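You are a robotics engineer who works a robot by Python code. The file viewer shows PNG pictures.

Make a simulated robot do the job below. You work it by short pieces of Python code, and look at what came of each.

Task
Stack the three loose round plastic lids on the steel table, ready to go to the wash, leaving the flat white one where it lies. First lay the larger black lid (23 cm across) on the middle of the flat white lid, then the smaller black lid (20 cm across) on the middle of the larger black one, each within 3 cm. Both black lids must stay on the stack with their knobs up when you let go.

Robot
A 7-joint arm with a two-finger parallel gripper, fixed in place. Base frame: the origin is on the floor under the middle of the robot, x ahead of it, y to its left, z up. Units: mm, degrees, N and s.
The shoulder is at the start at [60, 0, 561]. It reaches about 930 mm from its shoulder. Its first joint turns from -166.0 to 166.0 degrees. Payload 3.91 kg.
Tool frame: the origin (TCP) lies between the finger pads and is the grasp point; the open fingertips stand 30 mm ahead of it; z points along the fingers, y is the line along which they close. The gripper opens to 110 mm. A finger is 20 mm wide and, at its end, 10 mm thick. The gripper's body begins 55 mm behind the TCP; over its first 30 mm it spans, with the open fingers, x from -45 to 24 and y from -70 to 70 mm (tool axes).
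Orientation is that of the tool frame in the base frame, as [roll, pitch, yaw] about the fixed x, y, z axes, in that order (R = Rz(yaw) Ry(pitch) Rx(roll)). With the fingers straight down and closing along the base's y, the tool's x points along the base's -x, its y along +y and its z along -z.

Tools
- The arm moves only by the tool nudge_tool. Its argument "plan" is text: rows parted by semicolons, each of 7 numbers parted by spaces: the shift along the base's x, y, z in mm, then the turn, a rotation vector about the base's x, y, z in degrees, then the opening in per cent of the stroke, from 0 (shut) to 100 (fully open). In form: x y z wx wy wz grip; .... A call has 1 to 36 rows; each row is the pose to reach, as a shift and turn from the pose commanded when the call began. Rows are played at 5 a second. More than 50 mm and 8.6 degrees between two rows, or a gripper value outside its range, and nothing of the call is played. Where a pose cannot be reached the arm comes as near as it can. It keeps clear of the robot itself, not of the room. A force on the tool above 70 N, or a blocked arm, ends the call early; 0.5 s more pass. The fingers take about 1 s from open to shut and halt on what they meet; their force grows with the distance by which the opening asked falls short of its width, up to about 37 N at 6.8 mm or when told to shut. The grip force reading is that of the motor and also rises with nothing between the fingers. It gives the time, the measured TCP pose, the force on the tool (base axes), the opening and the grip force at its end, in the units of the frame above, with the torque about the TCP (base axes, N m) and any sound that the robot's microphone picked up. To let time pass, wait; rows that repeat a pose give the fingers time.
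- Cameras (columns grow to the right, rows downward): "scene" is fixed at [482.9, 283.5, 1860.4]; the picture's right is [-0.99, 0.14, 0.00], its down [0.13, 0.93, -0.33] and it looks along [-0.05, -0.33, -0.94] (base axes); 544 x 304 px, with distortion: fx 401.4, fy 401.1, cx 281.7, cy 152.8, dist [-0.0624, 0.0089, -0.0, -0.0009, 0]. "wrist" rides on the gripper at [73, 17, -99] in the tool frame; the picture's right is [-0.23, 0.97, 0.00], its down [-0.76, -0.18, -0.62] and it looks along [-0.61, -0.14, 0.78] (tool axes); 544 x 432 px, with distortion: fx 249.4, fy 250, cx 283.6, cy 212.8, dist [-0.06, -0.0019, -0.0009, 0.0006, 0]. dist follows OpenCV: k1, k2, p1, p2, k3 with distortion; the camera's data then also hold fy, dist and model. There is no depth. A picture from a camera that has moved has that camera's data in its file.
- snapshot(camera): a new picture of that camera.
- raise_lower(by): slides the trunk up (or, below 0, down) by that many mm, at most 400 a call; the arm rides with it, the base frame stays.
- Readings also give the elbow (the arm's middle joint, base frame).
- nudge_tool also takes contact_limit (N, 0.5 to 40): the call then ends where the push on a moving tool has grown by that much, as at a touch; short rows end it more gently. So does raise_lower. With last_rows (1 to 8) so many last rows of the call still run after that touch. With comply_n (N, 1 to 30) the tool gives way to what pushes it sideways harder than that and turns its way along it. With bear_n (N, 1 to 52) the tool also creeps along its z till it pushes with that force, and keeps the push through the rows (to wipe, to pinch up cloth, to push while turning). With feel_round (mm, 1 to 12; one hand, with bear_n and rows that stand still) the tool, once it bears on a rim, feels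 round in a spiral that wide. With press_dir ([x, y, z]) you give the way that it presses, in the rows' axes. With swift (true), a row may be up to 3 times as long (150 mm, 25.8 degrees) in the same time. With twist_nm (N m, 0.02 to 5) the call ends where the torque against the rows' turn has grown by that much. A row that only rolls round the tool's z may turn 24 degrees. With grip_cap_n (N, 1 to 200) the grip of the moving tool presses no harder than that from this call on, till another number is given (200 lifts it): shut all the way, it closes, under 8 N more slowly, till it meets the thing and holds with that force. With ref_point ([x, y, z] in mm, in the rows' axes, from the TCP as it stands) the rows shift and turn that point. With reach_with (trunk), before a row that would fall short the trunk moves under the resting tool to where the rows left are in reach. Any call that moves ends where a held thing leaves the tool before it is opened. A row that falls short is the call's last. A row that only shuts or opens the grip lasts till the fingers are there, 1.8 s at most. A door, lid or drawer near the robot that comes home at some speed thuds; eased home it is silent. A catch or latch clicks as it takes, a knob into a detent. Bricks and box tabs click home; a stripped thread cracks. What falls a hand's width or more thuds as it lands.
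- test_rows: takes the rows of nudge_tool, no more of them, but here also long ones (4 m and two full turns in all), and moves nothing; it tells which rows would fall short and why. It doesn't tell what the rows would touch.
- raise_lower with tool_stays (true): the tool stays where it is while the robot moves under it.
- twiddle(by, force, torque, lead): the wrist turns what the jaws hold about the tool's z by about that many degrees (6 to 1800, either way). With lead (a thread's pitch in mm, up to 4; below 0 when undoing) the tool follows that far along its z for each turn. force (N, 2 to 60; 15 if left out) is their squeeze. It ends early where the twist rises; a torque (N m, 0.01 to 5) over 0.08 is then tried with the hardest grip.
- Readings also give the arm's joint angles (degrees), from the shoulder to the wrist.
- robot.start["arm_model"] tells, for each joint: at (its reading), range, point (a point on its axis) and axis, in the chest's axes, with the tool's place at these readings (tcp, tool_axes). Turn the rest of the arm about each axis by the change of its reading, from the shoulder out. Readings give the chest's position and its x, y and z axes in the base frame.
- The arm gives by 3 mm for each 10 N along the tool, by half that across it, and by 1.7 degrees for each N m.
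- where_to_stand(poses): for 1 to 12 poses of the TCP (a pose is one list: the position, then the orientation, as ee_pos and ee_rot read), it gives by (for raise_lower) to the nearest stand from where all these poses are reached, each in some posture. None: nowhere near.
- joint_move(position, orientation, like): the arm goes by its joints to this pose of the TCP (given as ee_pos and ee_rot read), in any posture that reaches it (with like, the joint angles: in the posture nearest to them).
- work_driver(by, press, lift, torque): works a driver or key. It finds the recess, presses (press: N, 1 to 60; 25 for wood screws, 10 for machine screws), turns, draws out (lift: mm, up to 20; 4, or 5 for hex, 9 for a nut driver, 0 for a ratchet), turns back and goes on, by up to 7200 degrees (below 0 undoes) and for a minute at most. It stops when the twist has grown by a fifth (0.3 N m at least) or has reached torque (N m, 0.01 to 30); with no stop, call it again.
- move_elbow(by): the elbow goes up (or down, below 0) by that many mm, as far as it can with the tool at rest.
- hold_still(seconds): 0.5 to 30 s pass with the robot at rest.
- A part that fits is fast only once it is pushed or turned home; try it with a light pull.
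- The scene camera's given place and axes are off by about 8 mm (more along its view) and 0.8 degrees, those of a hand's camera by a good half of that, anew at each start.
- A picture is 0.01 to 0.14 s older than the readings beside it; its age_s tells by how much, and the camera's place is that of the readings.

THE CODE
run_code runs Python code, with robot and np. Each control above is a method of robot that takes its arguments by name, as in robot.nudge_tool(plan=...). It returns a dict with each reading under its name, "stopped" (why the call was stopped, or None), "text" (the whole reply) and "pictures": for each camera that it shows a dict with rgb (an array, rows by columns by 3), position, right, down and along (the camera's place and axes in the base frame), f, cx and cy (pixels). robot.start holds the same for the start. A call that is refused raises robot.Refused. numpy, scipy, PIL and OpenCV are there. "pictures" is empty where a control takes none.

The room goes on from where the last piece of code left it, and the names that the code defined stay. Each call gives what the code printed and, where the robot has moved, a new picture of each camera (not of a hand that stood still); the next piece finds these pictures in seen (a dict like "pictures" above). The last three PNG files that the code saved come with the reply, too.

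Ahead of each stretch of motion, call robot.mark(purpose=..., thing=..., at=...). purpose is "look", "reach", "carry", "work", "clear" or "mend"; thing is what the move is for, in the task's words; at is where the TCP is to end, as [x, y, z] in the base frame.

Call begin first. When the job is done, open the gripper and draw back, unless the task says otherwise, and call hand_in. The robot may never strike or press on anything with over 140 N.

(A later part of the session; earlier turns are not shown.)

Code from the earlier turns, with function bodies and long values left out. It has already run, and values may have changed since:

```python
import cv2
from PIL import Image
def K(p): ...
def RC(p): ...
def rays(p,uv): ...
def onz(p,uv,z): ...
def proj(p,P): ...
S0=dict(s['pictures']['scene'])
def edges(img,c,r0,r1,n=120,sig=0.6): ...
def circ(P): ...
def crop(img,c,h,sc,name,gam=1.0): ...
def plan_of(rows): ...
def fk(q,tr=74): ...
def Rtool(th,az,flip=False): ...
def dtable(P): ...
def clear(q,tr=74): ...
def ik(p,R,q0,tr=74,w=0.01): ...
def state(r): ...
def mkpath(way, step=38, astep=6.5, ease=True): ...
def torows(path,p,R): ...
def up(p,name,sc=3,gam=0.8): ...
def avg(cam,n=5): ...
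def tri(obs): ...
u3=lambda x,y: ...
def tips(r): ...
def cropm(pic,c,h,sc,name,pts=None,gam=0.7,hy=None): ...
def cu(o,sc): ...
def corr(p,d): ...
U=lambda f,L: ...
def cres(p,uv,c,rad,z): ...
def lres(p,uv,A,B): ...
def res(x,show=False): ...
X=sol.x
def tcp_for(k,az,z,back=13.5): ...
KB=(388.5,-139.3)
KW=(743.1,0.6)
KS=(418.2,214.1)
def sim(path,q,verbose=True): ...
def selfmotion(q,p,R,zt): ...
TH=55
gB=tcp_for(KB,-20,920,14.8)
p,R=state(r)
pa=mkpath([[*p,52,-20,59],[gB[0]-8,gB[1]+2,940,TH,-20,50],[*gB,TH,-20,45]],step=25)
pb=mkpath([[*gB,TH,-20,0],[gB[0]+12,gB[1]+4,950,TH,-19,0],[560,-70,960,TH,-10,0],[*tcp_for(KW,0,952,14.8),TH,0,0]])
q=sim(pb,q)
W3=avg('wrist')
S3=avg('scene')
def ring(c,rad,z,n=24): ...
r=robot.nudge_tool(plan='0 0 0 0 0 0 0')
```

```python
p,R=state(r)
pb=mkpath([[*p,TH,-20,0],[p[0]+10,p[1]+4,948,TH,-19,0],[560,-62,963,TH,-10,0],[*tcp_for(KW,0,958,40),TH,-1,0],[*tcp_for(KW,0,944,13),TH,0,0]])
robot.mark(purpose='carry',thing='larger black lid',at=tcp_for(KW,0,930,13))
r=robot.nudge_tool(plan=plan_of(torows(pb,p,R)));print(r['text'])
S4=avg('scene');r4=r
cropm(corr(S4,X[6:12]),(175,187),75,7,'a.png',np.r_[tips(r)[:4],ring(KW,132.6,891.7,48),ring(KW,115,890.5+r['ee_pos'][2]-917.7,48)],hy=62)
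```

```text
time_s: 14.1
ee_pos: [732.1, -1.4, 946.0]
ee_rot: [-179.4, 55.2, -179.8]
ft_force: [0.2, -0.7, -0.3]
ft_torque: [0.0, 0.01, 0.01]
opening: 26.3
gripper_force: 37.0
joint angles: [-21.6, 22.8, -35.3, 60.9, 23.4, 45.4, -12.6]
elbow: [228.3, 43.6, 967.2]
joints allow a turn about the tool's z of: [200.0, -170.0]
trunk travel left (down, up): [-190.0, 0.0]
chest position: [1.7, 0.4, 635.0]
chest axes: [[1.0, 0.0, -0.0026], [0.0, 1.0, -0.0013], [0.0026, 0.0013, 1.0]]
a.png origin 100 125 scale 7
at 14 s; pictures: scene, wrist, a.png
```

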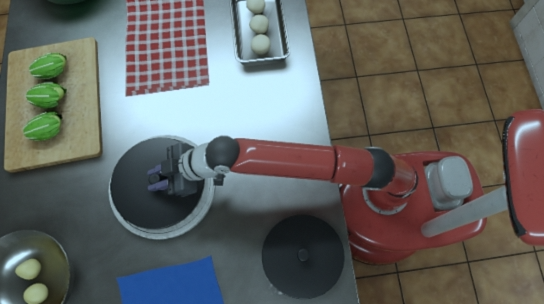

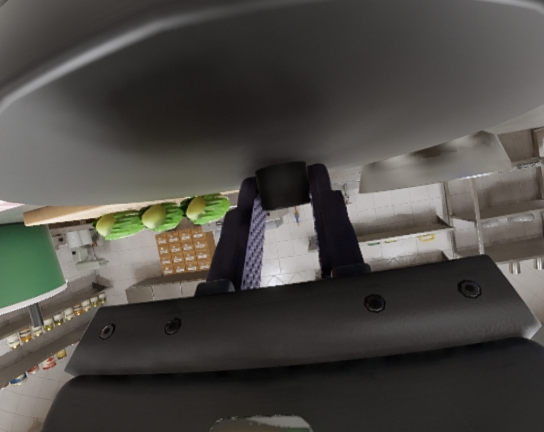

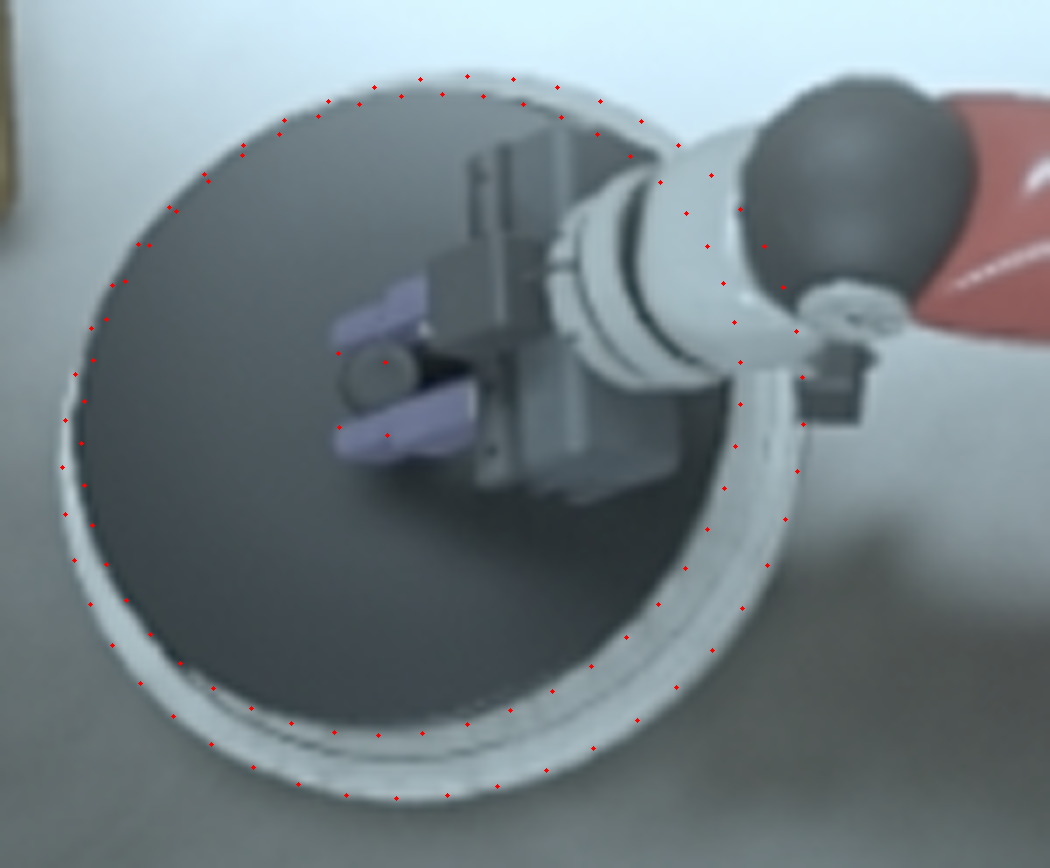

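```python
rows=[[-2.2*min(1,-z/10),2.2*min(1,-z/10),z,0,0,0,0] for z in (-5,-9,-12,-14,-16,-18,-20,-22)]
r=robot.nudge_tool(plan=plan_of(rows),contact_limit=4);print(r['text'])
```

```text
time_s: 15.8
ee_pos: [729.5, 2.5, 932.5]
ee_rot: [-179.9, 55.2, 179.8]
ft_force: [-0.1, 0.6, -0.1]
ft_torque: [0.13, -0.04, 0.02]
opening: 26.3
gripper_force: 36.9
joint angles: [-23.0, 21.6, -35.1, 64.8, 22.8, 42.3, -12.6]
elbow: [221.6, 43.8, 970.9]
joints allow a turn about the tool's z of: [200.0, -180.0]
trunk travel left (down, up): [-190.0, 0.0]
chest position: [1.5, 0.4, 634.9]
chest axes: [[1.0, 0.0, -0.0024], [0.0, 1.0, -0.0013], [0.0024, 0.0013, 1.0]]
stopped in row 6: the force on the tool changed by as much as was asked; the commanded pose now lies on the row's line, as far along as the tool got
at 16 s; pictures: scene, wrist
```

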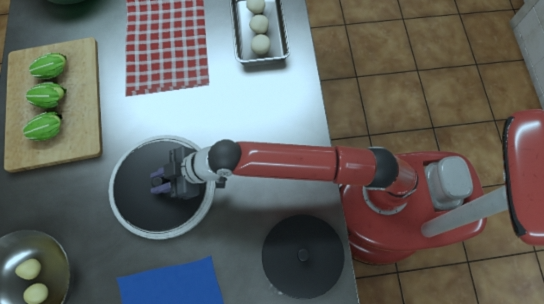

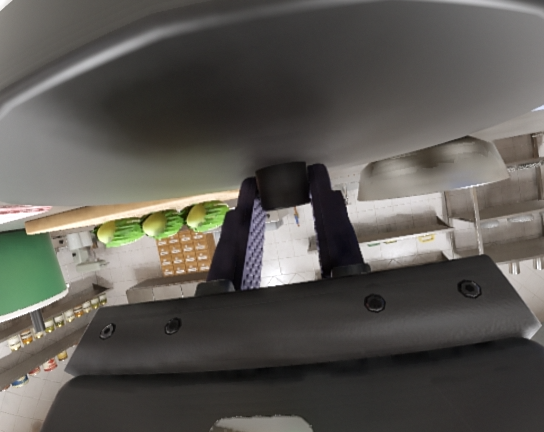

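```python
rpB=r
robot.mark(purpose='clear',thing='larger black lid',at=r['ee_pos'])
r=robot.nudge_tool(plan='0 0 0 0 0 0 50');print(r['ee_pos'],r['opening'],r['stopped']);r5=r;W5=avg('wrist',3);S5=avg('scene',3)
p,R=state(r)
pc=mkpath([[*p,TH,0,50],[p[0]-22,p[1]+2,965,TH,0,50],[540,115,978,TH,13,50],[*tcp_for(KS,22,962,32),TH,22,50]])
rows=torows(pc,p,R);t=robot.test_rows(plan=plan_of(rows))['text'];print(t)
if 'every row' in t and r['opening']>45:
    robot.mark(purpose='reach',thing='smaller black lid',at=tcp_for(KS,22,919,13))
    r=robot.nudge_tool(plan=plan_of(rows));print(r['text'])
    W6=avg('wrist');S6=avg('scene');r6=r
    cropm(corr(W6,X[:6]),(280,135),90,6,'b.png',np.r_[tips(r)[:4],ring(KS,13.7,912.5),ring(KS,13.7,891),ring(KS,98,890.5,90)],hy=70)
    cropm(corr(S6,X[6:12]),(165,187),65,7,'a.png',np.r_[ring(KW,132.6,891.7,48),ring(KW,115,904.5,48),ring(KW,13.7,926.5,12)],hy=62)
```

```text
[729.3, 2.5, 932.5] 54.6 None
every row is in reach
time_s: 20.5
ee_pos: [387.6, 201.1, 959.4]
ee_rot: [-179.7, 54.8, -157.3]
ft_force: [0.0, -0.5, 0.4]
ft_torque: [0.05, -0.01, -0.02]
opening: 54.6
gripper_force: 0.1
joint angles: [-44.0, -24.0, -3.4, 105.9, -22.2, 46.7, 25.4]
elbow: [-23.8, -85.4, 990.7]
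joints allow a turn about the tool's z of: [180.0, -230.0]
trunk travel left (down, up): [-190.0, 0.0]
chest position: [-0.6, 0.1, 635.1]
chest axes: [[1.0, 0.0, 0.0], [0.0, 1.0, -0.0012], [0.0, 0.0012, 1.0]]
b.png origin 190 65 scale 6
a.png origin 100 125 scale 7
at 21 s; pictures: scene, wrist, b.png, a.png
```

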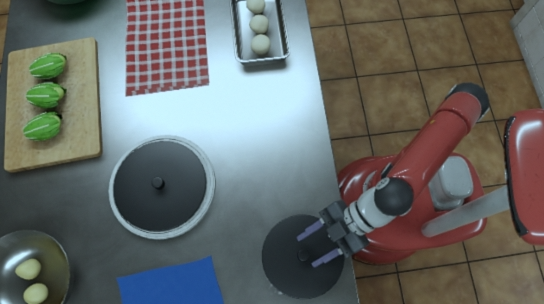

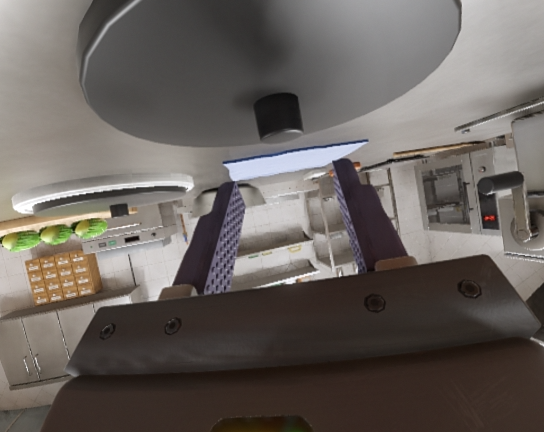

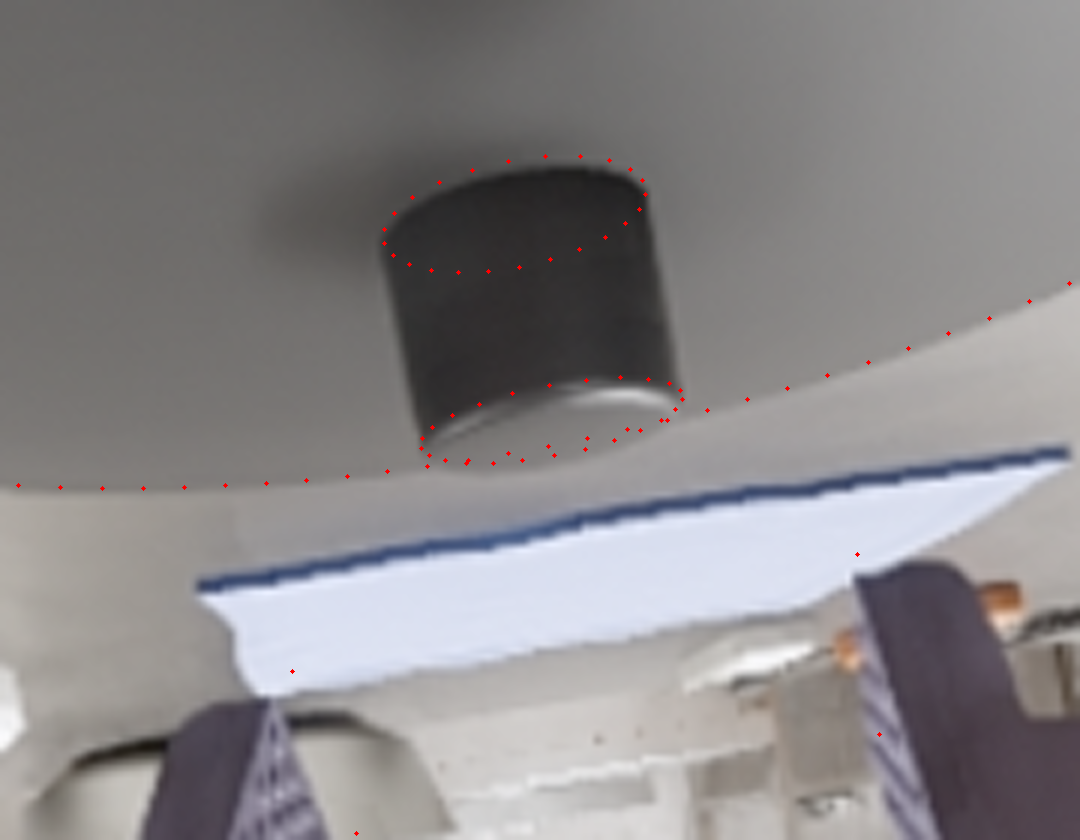

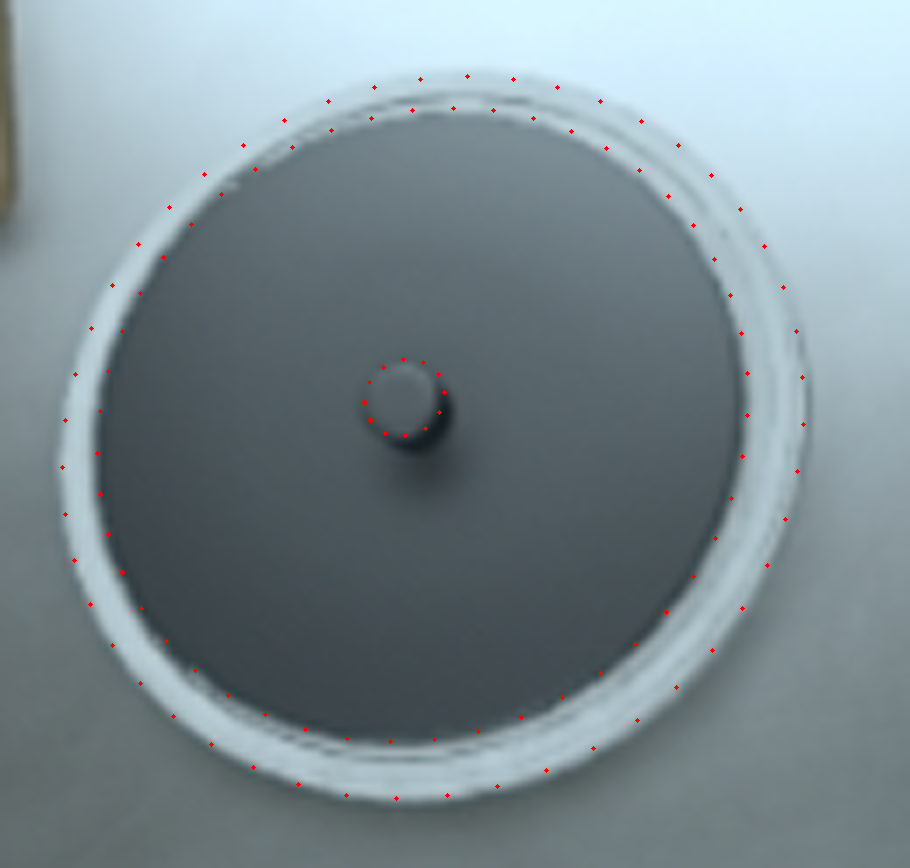

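```python
p,R=state(r)
gS=tcp_for(KS,22,920,13.5)
pa=mkpath([[*p,TH,22.5,50],[gS[0]-5,gS[1]-2,935,TH,22,47],[*gS,TH,22,45]],step=22)
r=robot.nudge_tool(plan=plan_of(torows(pa,p,R)));print(gS,r['ee_pos'],r['ft_force'],r['stopped'])
if r['stopped'] is None and np.linalg.norm(np.array(r['ee_pos'])-gS)<4 and np.linalg.norm(r['ft_force'])<4:
    r=robot.nudge_tool(plan='0 0 0 0 0 0 0');print(r['text']);rgS=r
W7=avg('wrist');S7=avg('scene')
cropm(corr(W7,X[:6]),(280,190),90,6,'b.png',np.r_[ring(KS,13.7,912.5),ring(KS,13.7,891)],hy=70)
cropm(corr(S7,X[6:12]),(310,254),55,9,'a.png',np.r_[tips(r)[:4],ring(KS,98,890.5,48)],hy=50)
```

```text
[np.float64(405.68301796334833), np.float64(209.04281098888518), 920] [406.9, 209.4, 922.0] [-0.1, -0.4, 0.0] None
time_s: 22.9
ee_pos: [407.6, 211.1, 922.6]
ee_rot: [179.2, 55.1, -158.7]
ft_force: [0.5, 0.2, 1.4]
mean force: [0.19, 0.2, 0.56]
ft_torque: [0.02, 0.06, 0.01]
opening: 26.0
gripper_force: 37.4
joint angles: [-42.1, -22.1, -3.1, 111.1, -23.5, 39.2, 28.2]
elbow: [-16.4, -72.7, 995.5]
joints allow a turn about the tool's z of: [180.0, -230.0]
trunk travel left (down, up): [-190.0, 0.0]
chest position: [-0.6, 0.1, 635.1]
chest axes: [[1.0, 0.0, 0.0], [0.0, 1.0, -0.0012], [0.0, 0.0012, 1.0]]
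b.png origin 190 120 scale 6
a.png origin 255 204 scale 9
at 23 s; pictures: scene, wrist, b.png, a.png
```

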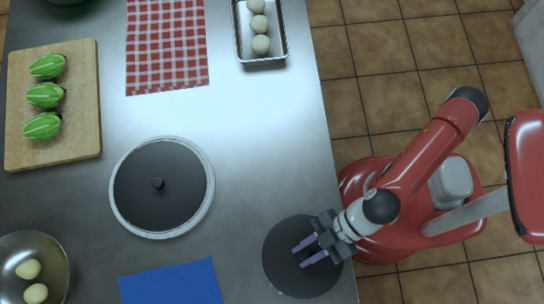

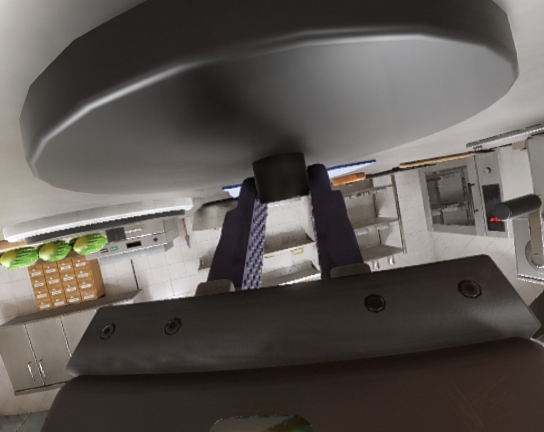

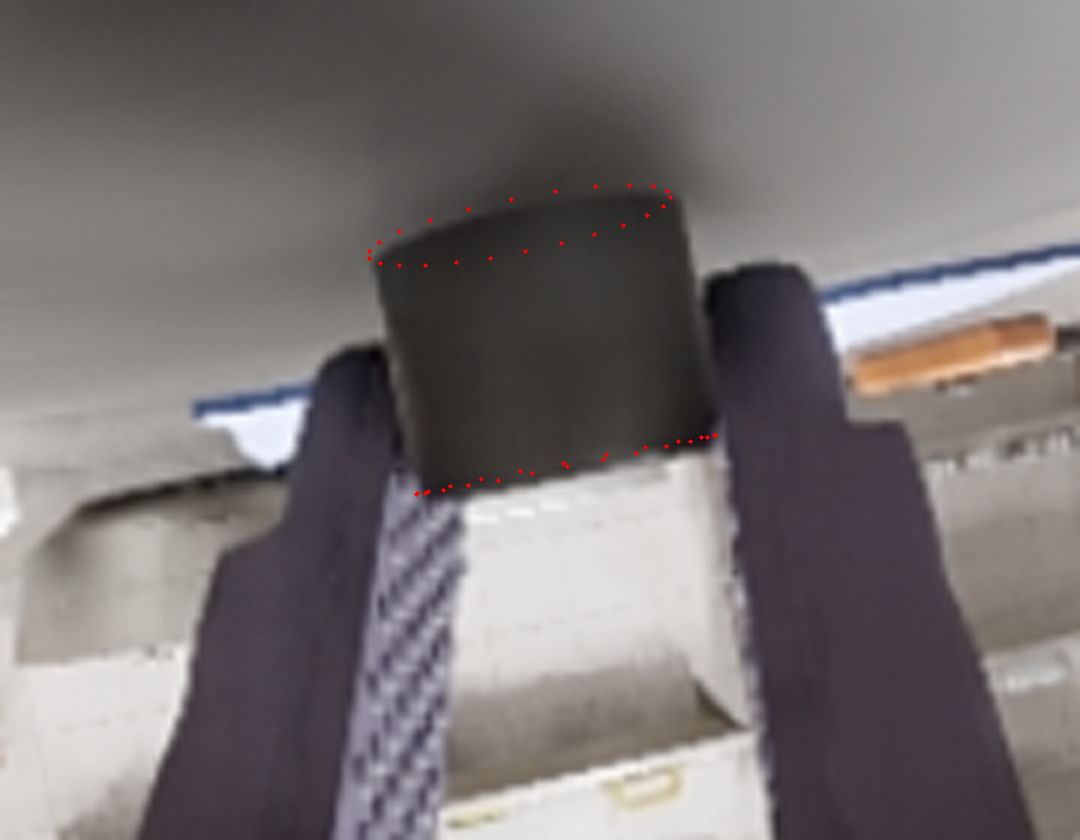

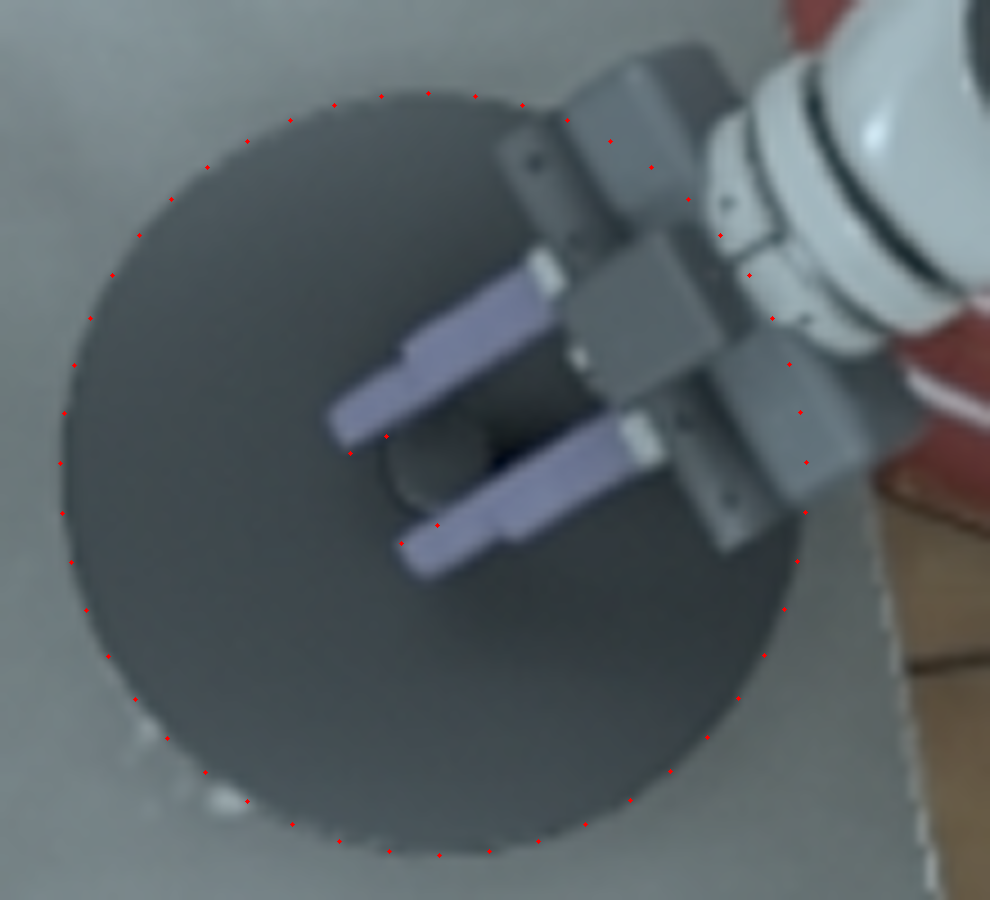

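```python
p,R=state(r);KB2=(743.0,1.5)
pd=mkpath([[*p,TH,22,0],[p[0]+10,p[1]-6,955,TH,21,0],[545,120,990,TH,12,0],[*(np.array(tcp_for(KB2,0,993,40))+[0,17,0]),TH,1.5,0],[*tcp_for(KB2,0,984,11),TH,0,0]])
rows=torows(pd,p,R);t=robot.test_rows(plan=plan_of(rows))['text'];print(t)
q=sim(pd,np.array(r['joint angles']),False);print(clear(q))
if 'every row' in t and clear(q).min()>80:
    robot.mark(purpose='carry',thing='smaller black lid',at=tcp_for(KB2,0,971,11))
    r=robot.nudge_tool(plan=plan_of(rows));print(r['text'])
    S8=avg('scene');W8=avg('wrist');r8=r;dz=r['ee_pos'][2]-922.6
    cropm(corr(S8,X[6:12]),(170,185),75,7,'a.png',np.r_[ring(KB2,115,904.5,48),ring(KB2,98,890.5+dz,48),ring(KB2,13.7,912.5+dz,12)],hy=62)
    cropm(corr(W8,X[:6]),(272,130),272,3,'b.png',np.r_[ring(KB2,98,890.5+dz,48),ring(KB2,13.7,912.5+dz,12)],hy=130)
```

```text
every row is in reach
[119.  96. 129.]
time_s: 26.6
ee_pos: [729.4, 0.9, 983.4]
ee_rot: [-179.9, 54.9, 179.8]
ft_force: [-0.5, -0.5, -1.3]
ft_torque: [-0.01, 0.03, 0.0]
opening: 26.0
gripper_force: 37.5
joint angles: [-17.8, 24.6, -33.0, 50.6, 22.3, 53.4, -9.9]
elbow: [241.9, 38.0, 961.5]
joints allow a turn about the tool's z of: [190.0, -170.0]
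trunk travel left (down, up): [-190.0, 0.0]
chest position: [1.9, 1.1, 635.3]
chest axes: [[1.0, 0.0, -0.0025], [0.0, 1.0, -0.0013], [0.0025, 0.0013, 1.0]]
a.png origin 95 123 scale 7
b.png origin 0 0 scale 3
at 27 s; pictures: scene, wrist, a.png, b.png
```

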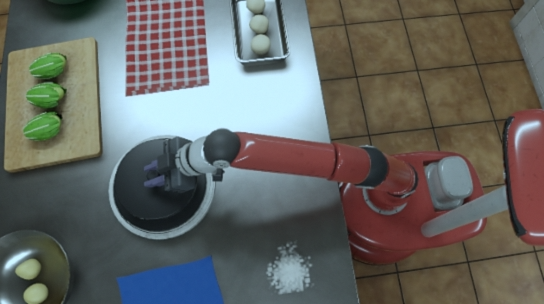

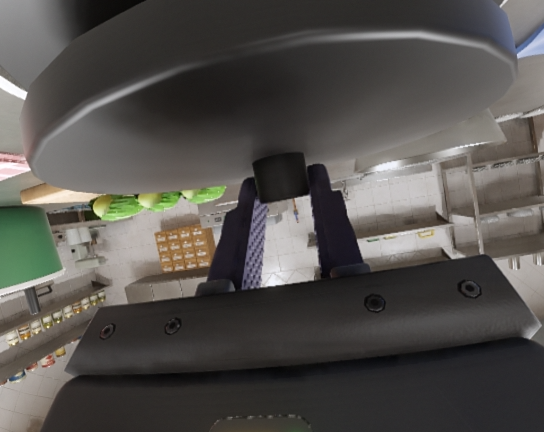

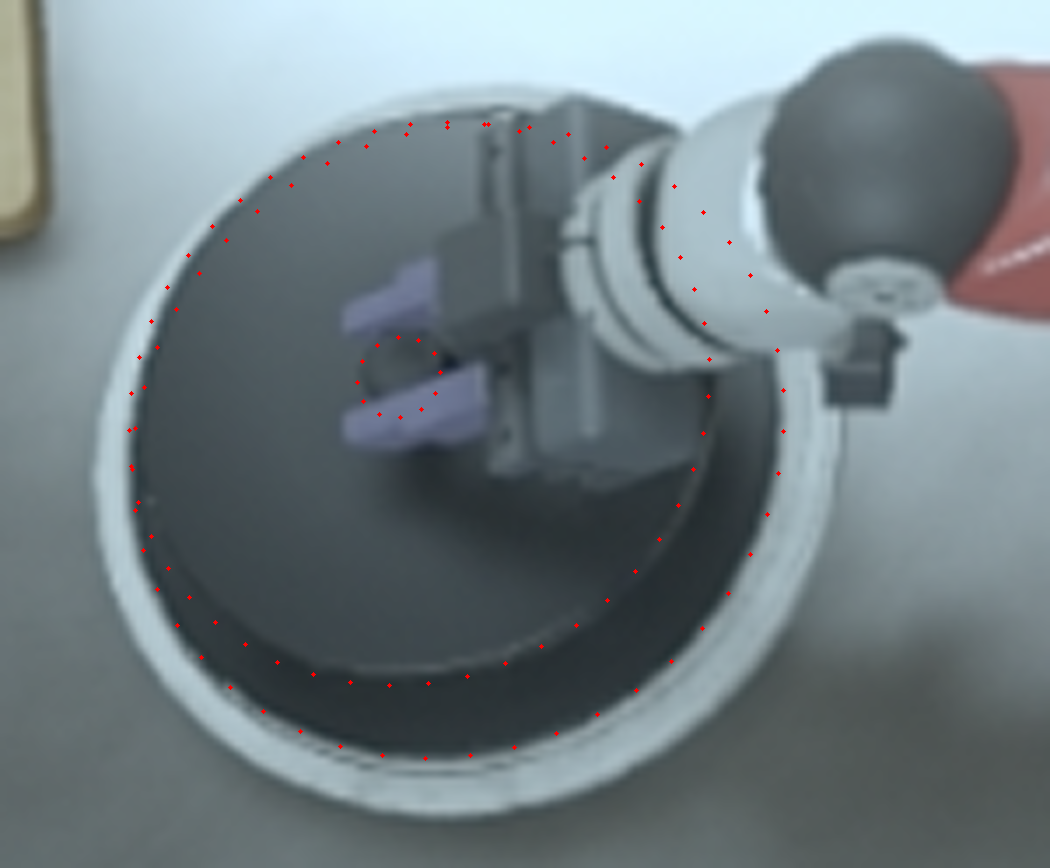

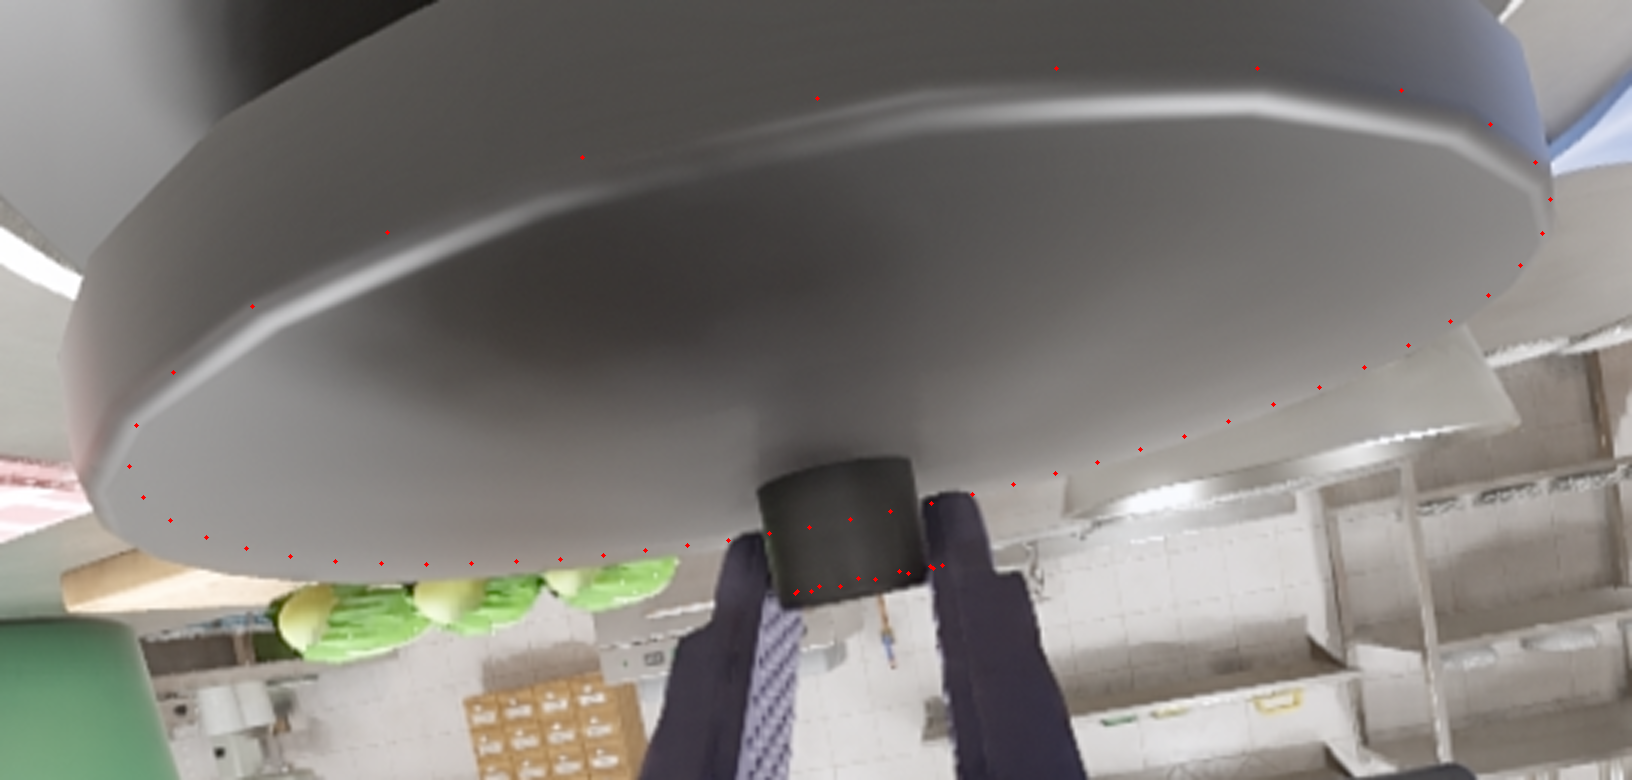

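```python
rows=[[1.2*min(1,-z/8),2.4*min(1,-z/8),z,0,0,0,0] for z in (-4,-8,-10,-12,-14,-16,-18,-20,-22,-24,-26)]
r=robot.nudge_tool(plan=plan_of(rows),contact_limit=3.5);print(r['text'])
S9=avg('scene');W9=avg('wrist');r9=r;dz=r['ee_pos'][2]-922.6
cropm(corr(S9,X[6:12]),(170,185),75,7,'a.png',np.r_[ring(KB2,115,904.5,48),ring(KB2,98,890.5+dz,48),ring(KB2,13.7,912.5+dz,12)],hy=62)
cropm(S9,(303,254),50,9,'b.png')
```

```text
time_s: 28.6
ee_pos: [731.2, 3.5, 970.7]
ee_rot: [-180.0, 54.9, 179.8]
ft_force: [0.4, 1.2, 0.3]
ft_torque: [0.02, -0.03, -0.01]
opening: 26.0
gripper_force: 37.2
joint angles: [-18.9, 24.0, -32.8, 53.9, 21.7, 50.6, -9.9]
elbow: [239.0, 38.2, 963.2]
joints allow a turn about the tool's z of: [190.0, -170.0]
trunk travel left (down, up): [-190.0, 0.0]
chest position: [1.9, 1.2, 635.3]
chest axes: [[1.0, 0.0, -0.0025], [0.0, 1.0, -0.0013], [0.0025, 0.0013, 1.0]]
stopped in row 8: the force on the tool changed by as much as was asked; the commanded pose now lies on the row's line, as far along as the tool got
a.png origin 95 123 scale 7
b.png origin 253 204 scale 9
at 29 s; pictures: scene, wrist, a.png, b.png
```

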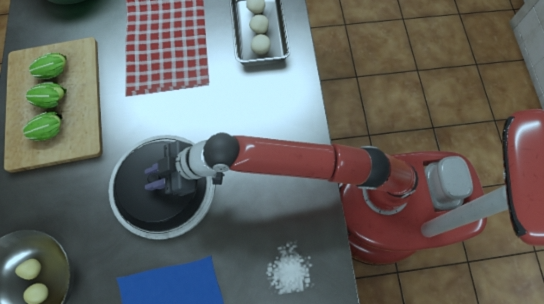

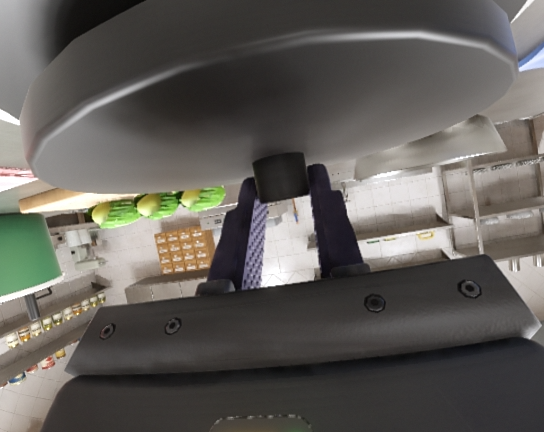

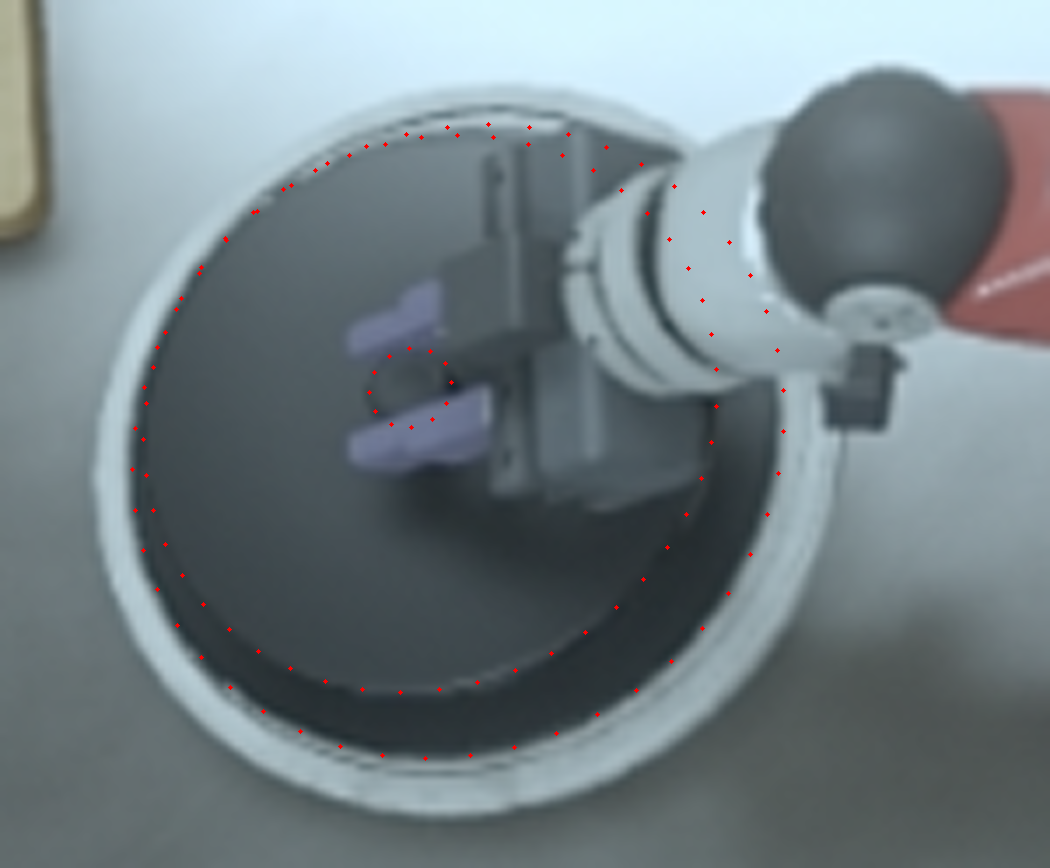

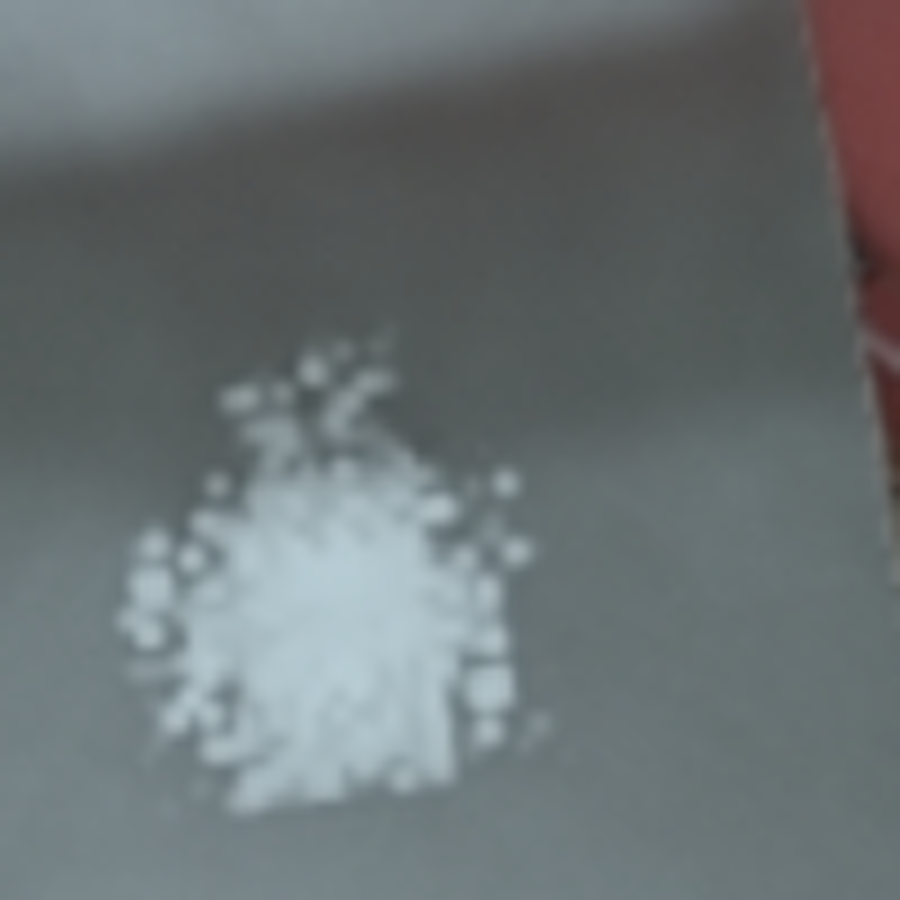

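```python
robot.mark(purpose='clear',thing='smaller black lid',at=[560,3,1030])
r=robot.nudge_tool(plan='0 0 0 0 0 0 55');print(r['text'])
```

```text
time_s: 29.4
ee_pos: [731.1, 2.5, 970.9]
ee_rot: [-179.9, 54.9, 179.9]
ft_force: [-0.2, 0.2, -0.2]
mean force: [0.23, 0.31, -0.07]
ft_torque: [-0.03, -0.02, 0.0]
opening: 60.1
gripper_force: 0.1
joint angles: [-18.8, 24.0, -32.8, 53.9, 21.7, 50.7, -10.0]
elbow: [239.0, 38.2, 963.2]
joints allow a turn about the tool's z of: [190.0, -170.0]
trunk travel left (down, up): [-190.0, 0.0]
chest position: [1.9, 1.1, 635.3]
chest axes: [[1.0, 0.0, -0.0025], [0.0, 1.0, -0.0013], [0.0025, 0.0013, 1.0]]
at 29 s; pictures: scene, wrist
```

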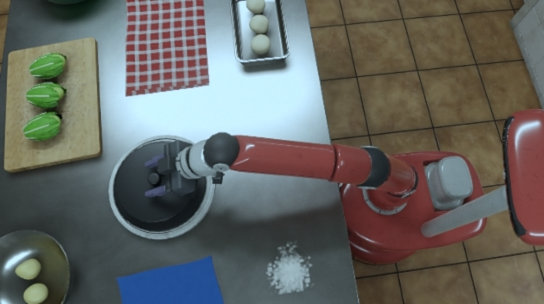

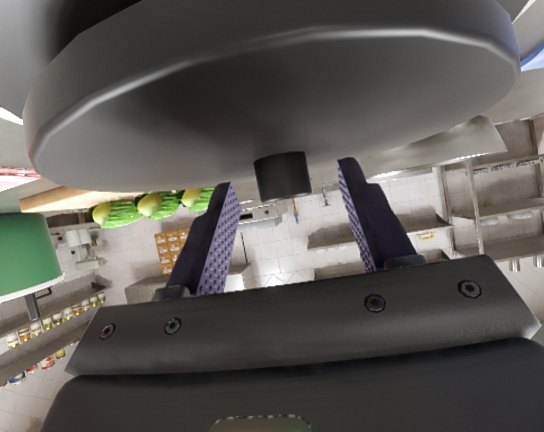

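```python
p,R=state(r)
pe=mkpath([[*p,TH,0,55],[p[0]-35,p[1],1000,TH,0,70],[560,3,1030,TH,0,100]])
rows=torows(pe,p,R);t=robot.test_rows(plan=plan_of(rows))['text'];print(t)
if 'every row' in t:
    r=robot.nudge_tool(plan=plan_of(rows));print(r['text'])
SA=avg('scene');WA=avg('wrist')
M=np.r_[ring(KW,132.6,891.7,48),ring(KW,115,904.5,48),ring(KW,98,938.6,48),ring(KW,13.7,960.6,12)]
cropm(corr(SA,X[6:12]),(165,185),65,7,'a.png',M,hy=62)
cropm(corr(WA,X[:6]),(290,110),150,5,'b.png',M,hy=90)
Image.fromarray(cv2.resize((abs(SA['rgb']-S0['rgb'])*3).clip(0,255).astype(np.uint8),None,fx=2,fy=2)).save('d.png')
```

```text
every row is in reach
time_s: 31.3
ee_pos: [559.5, 3.0, 1028.5]
ee_rot: [-179.2, 55.2, -179.5]
ft_force: [-0.4, 0.5, 0.1]
ft_torque: [-0.02, 0.0, -0.01]
opening: 107.8
gripper_force: 0.1
joint angles: [-35.3, -5.1, -30.8, 77.7, -7.1, 51.5, 4.7]
elbow: [69.8, -15.1, 1009.8]
joints allow a turn about the tool's z of: [170.0, -180.0]
trunk travel left (down, up): [-190.0, 0.0]
chest position: [1.1, -0.3, 634.9]
chest axes: [[1.0, 0.0, -0.0009], [0.0, 1.0, -0.001], [0.0009, 0.001, 1.0]]
a.png origin 100 123 scale 7
b.png origin 140 20 scale 5
at 31 s; pictures: scene, wrist, a.png, b.png, d.png
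```

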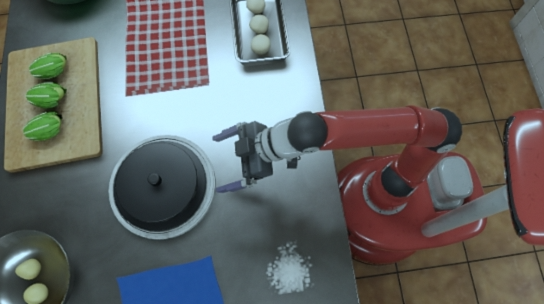

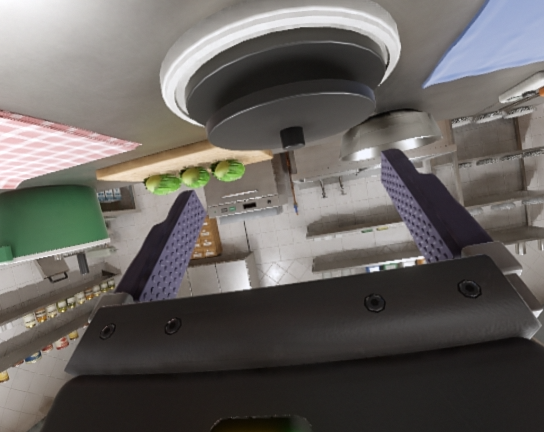

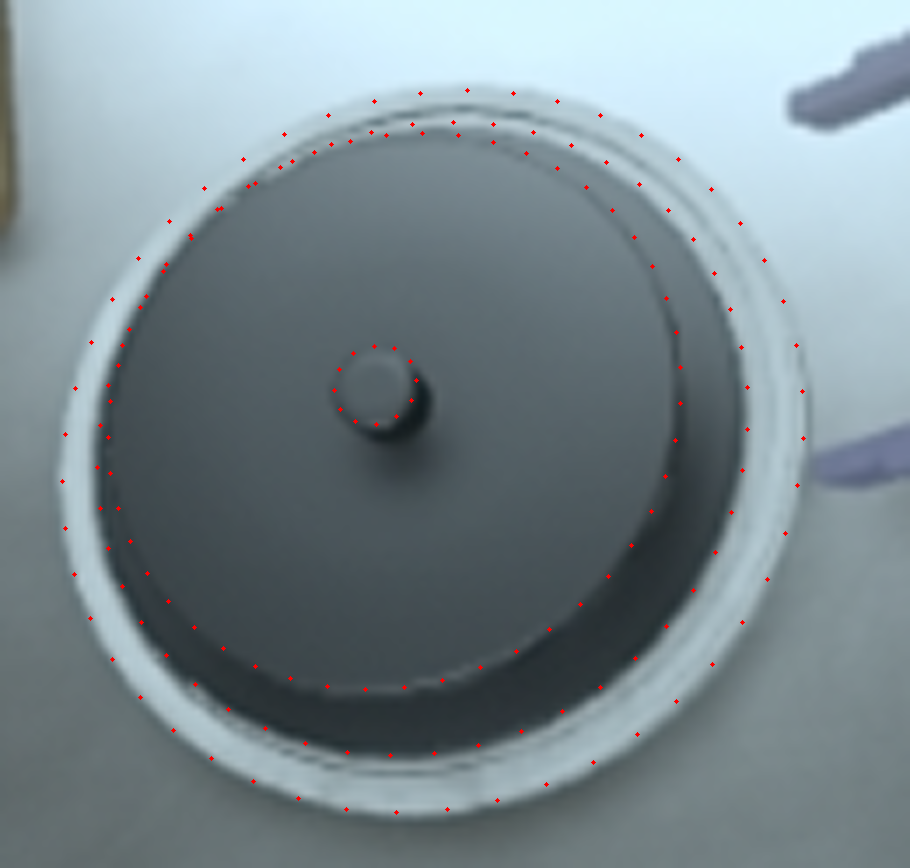

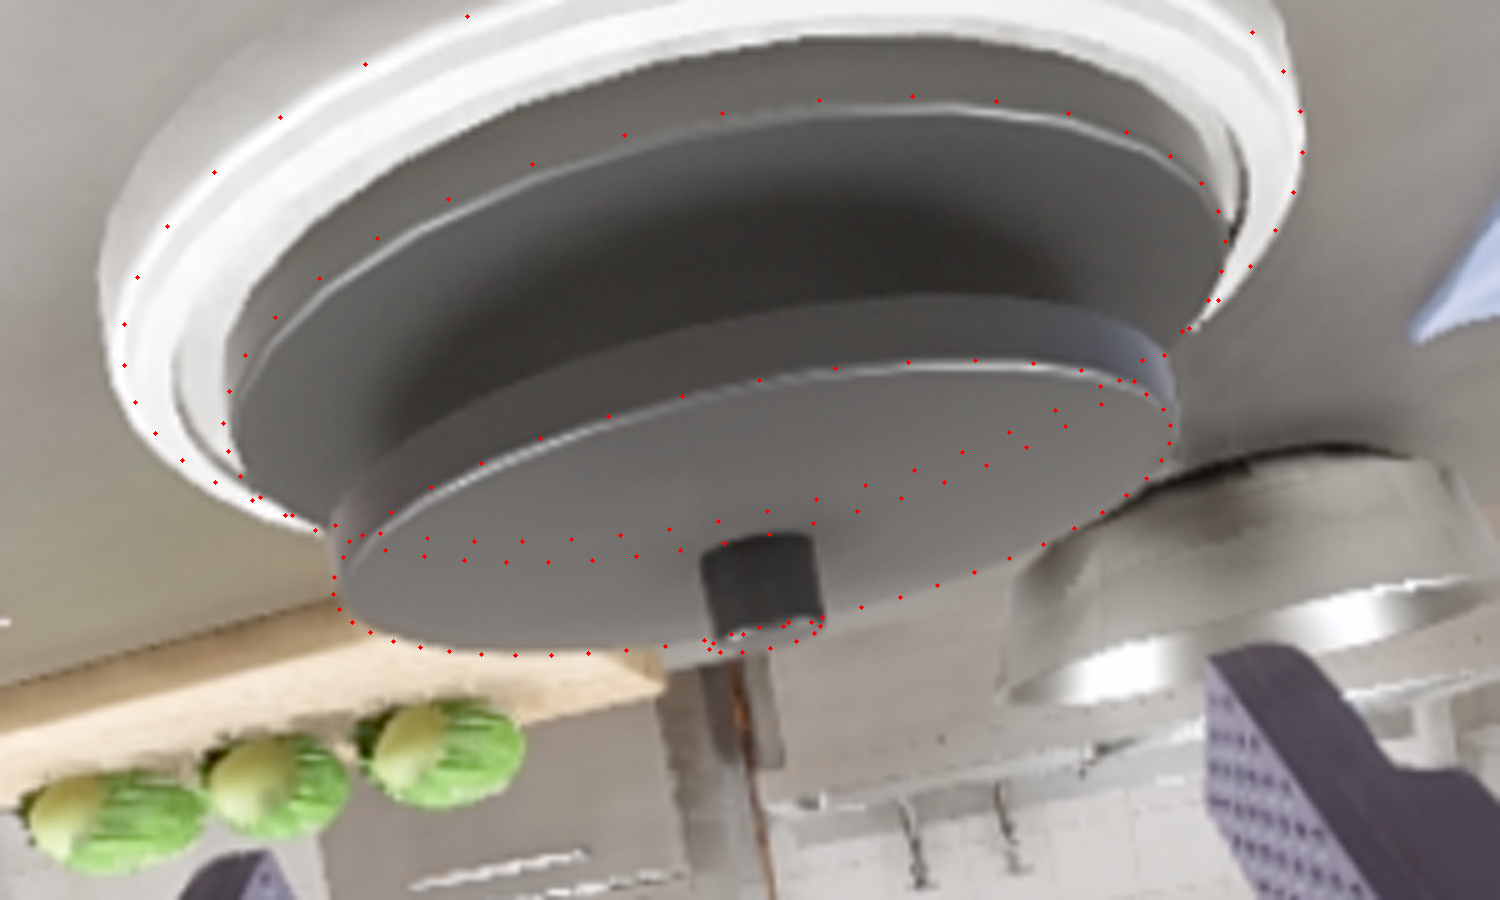

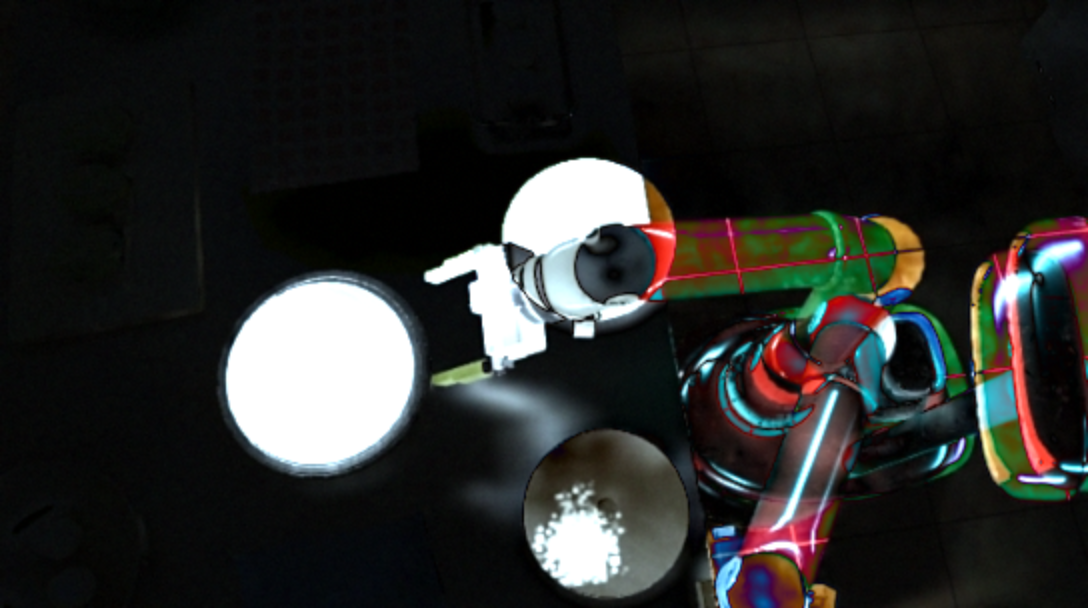

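Request:
hand_in()

```text
Handed in.
```

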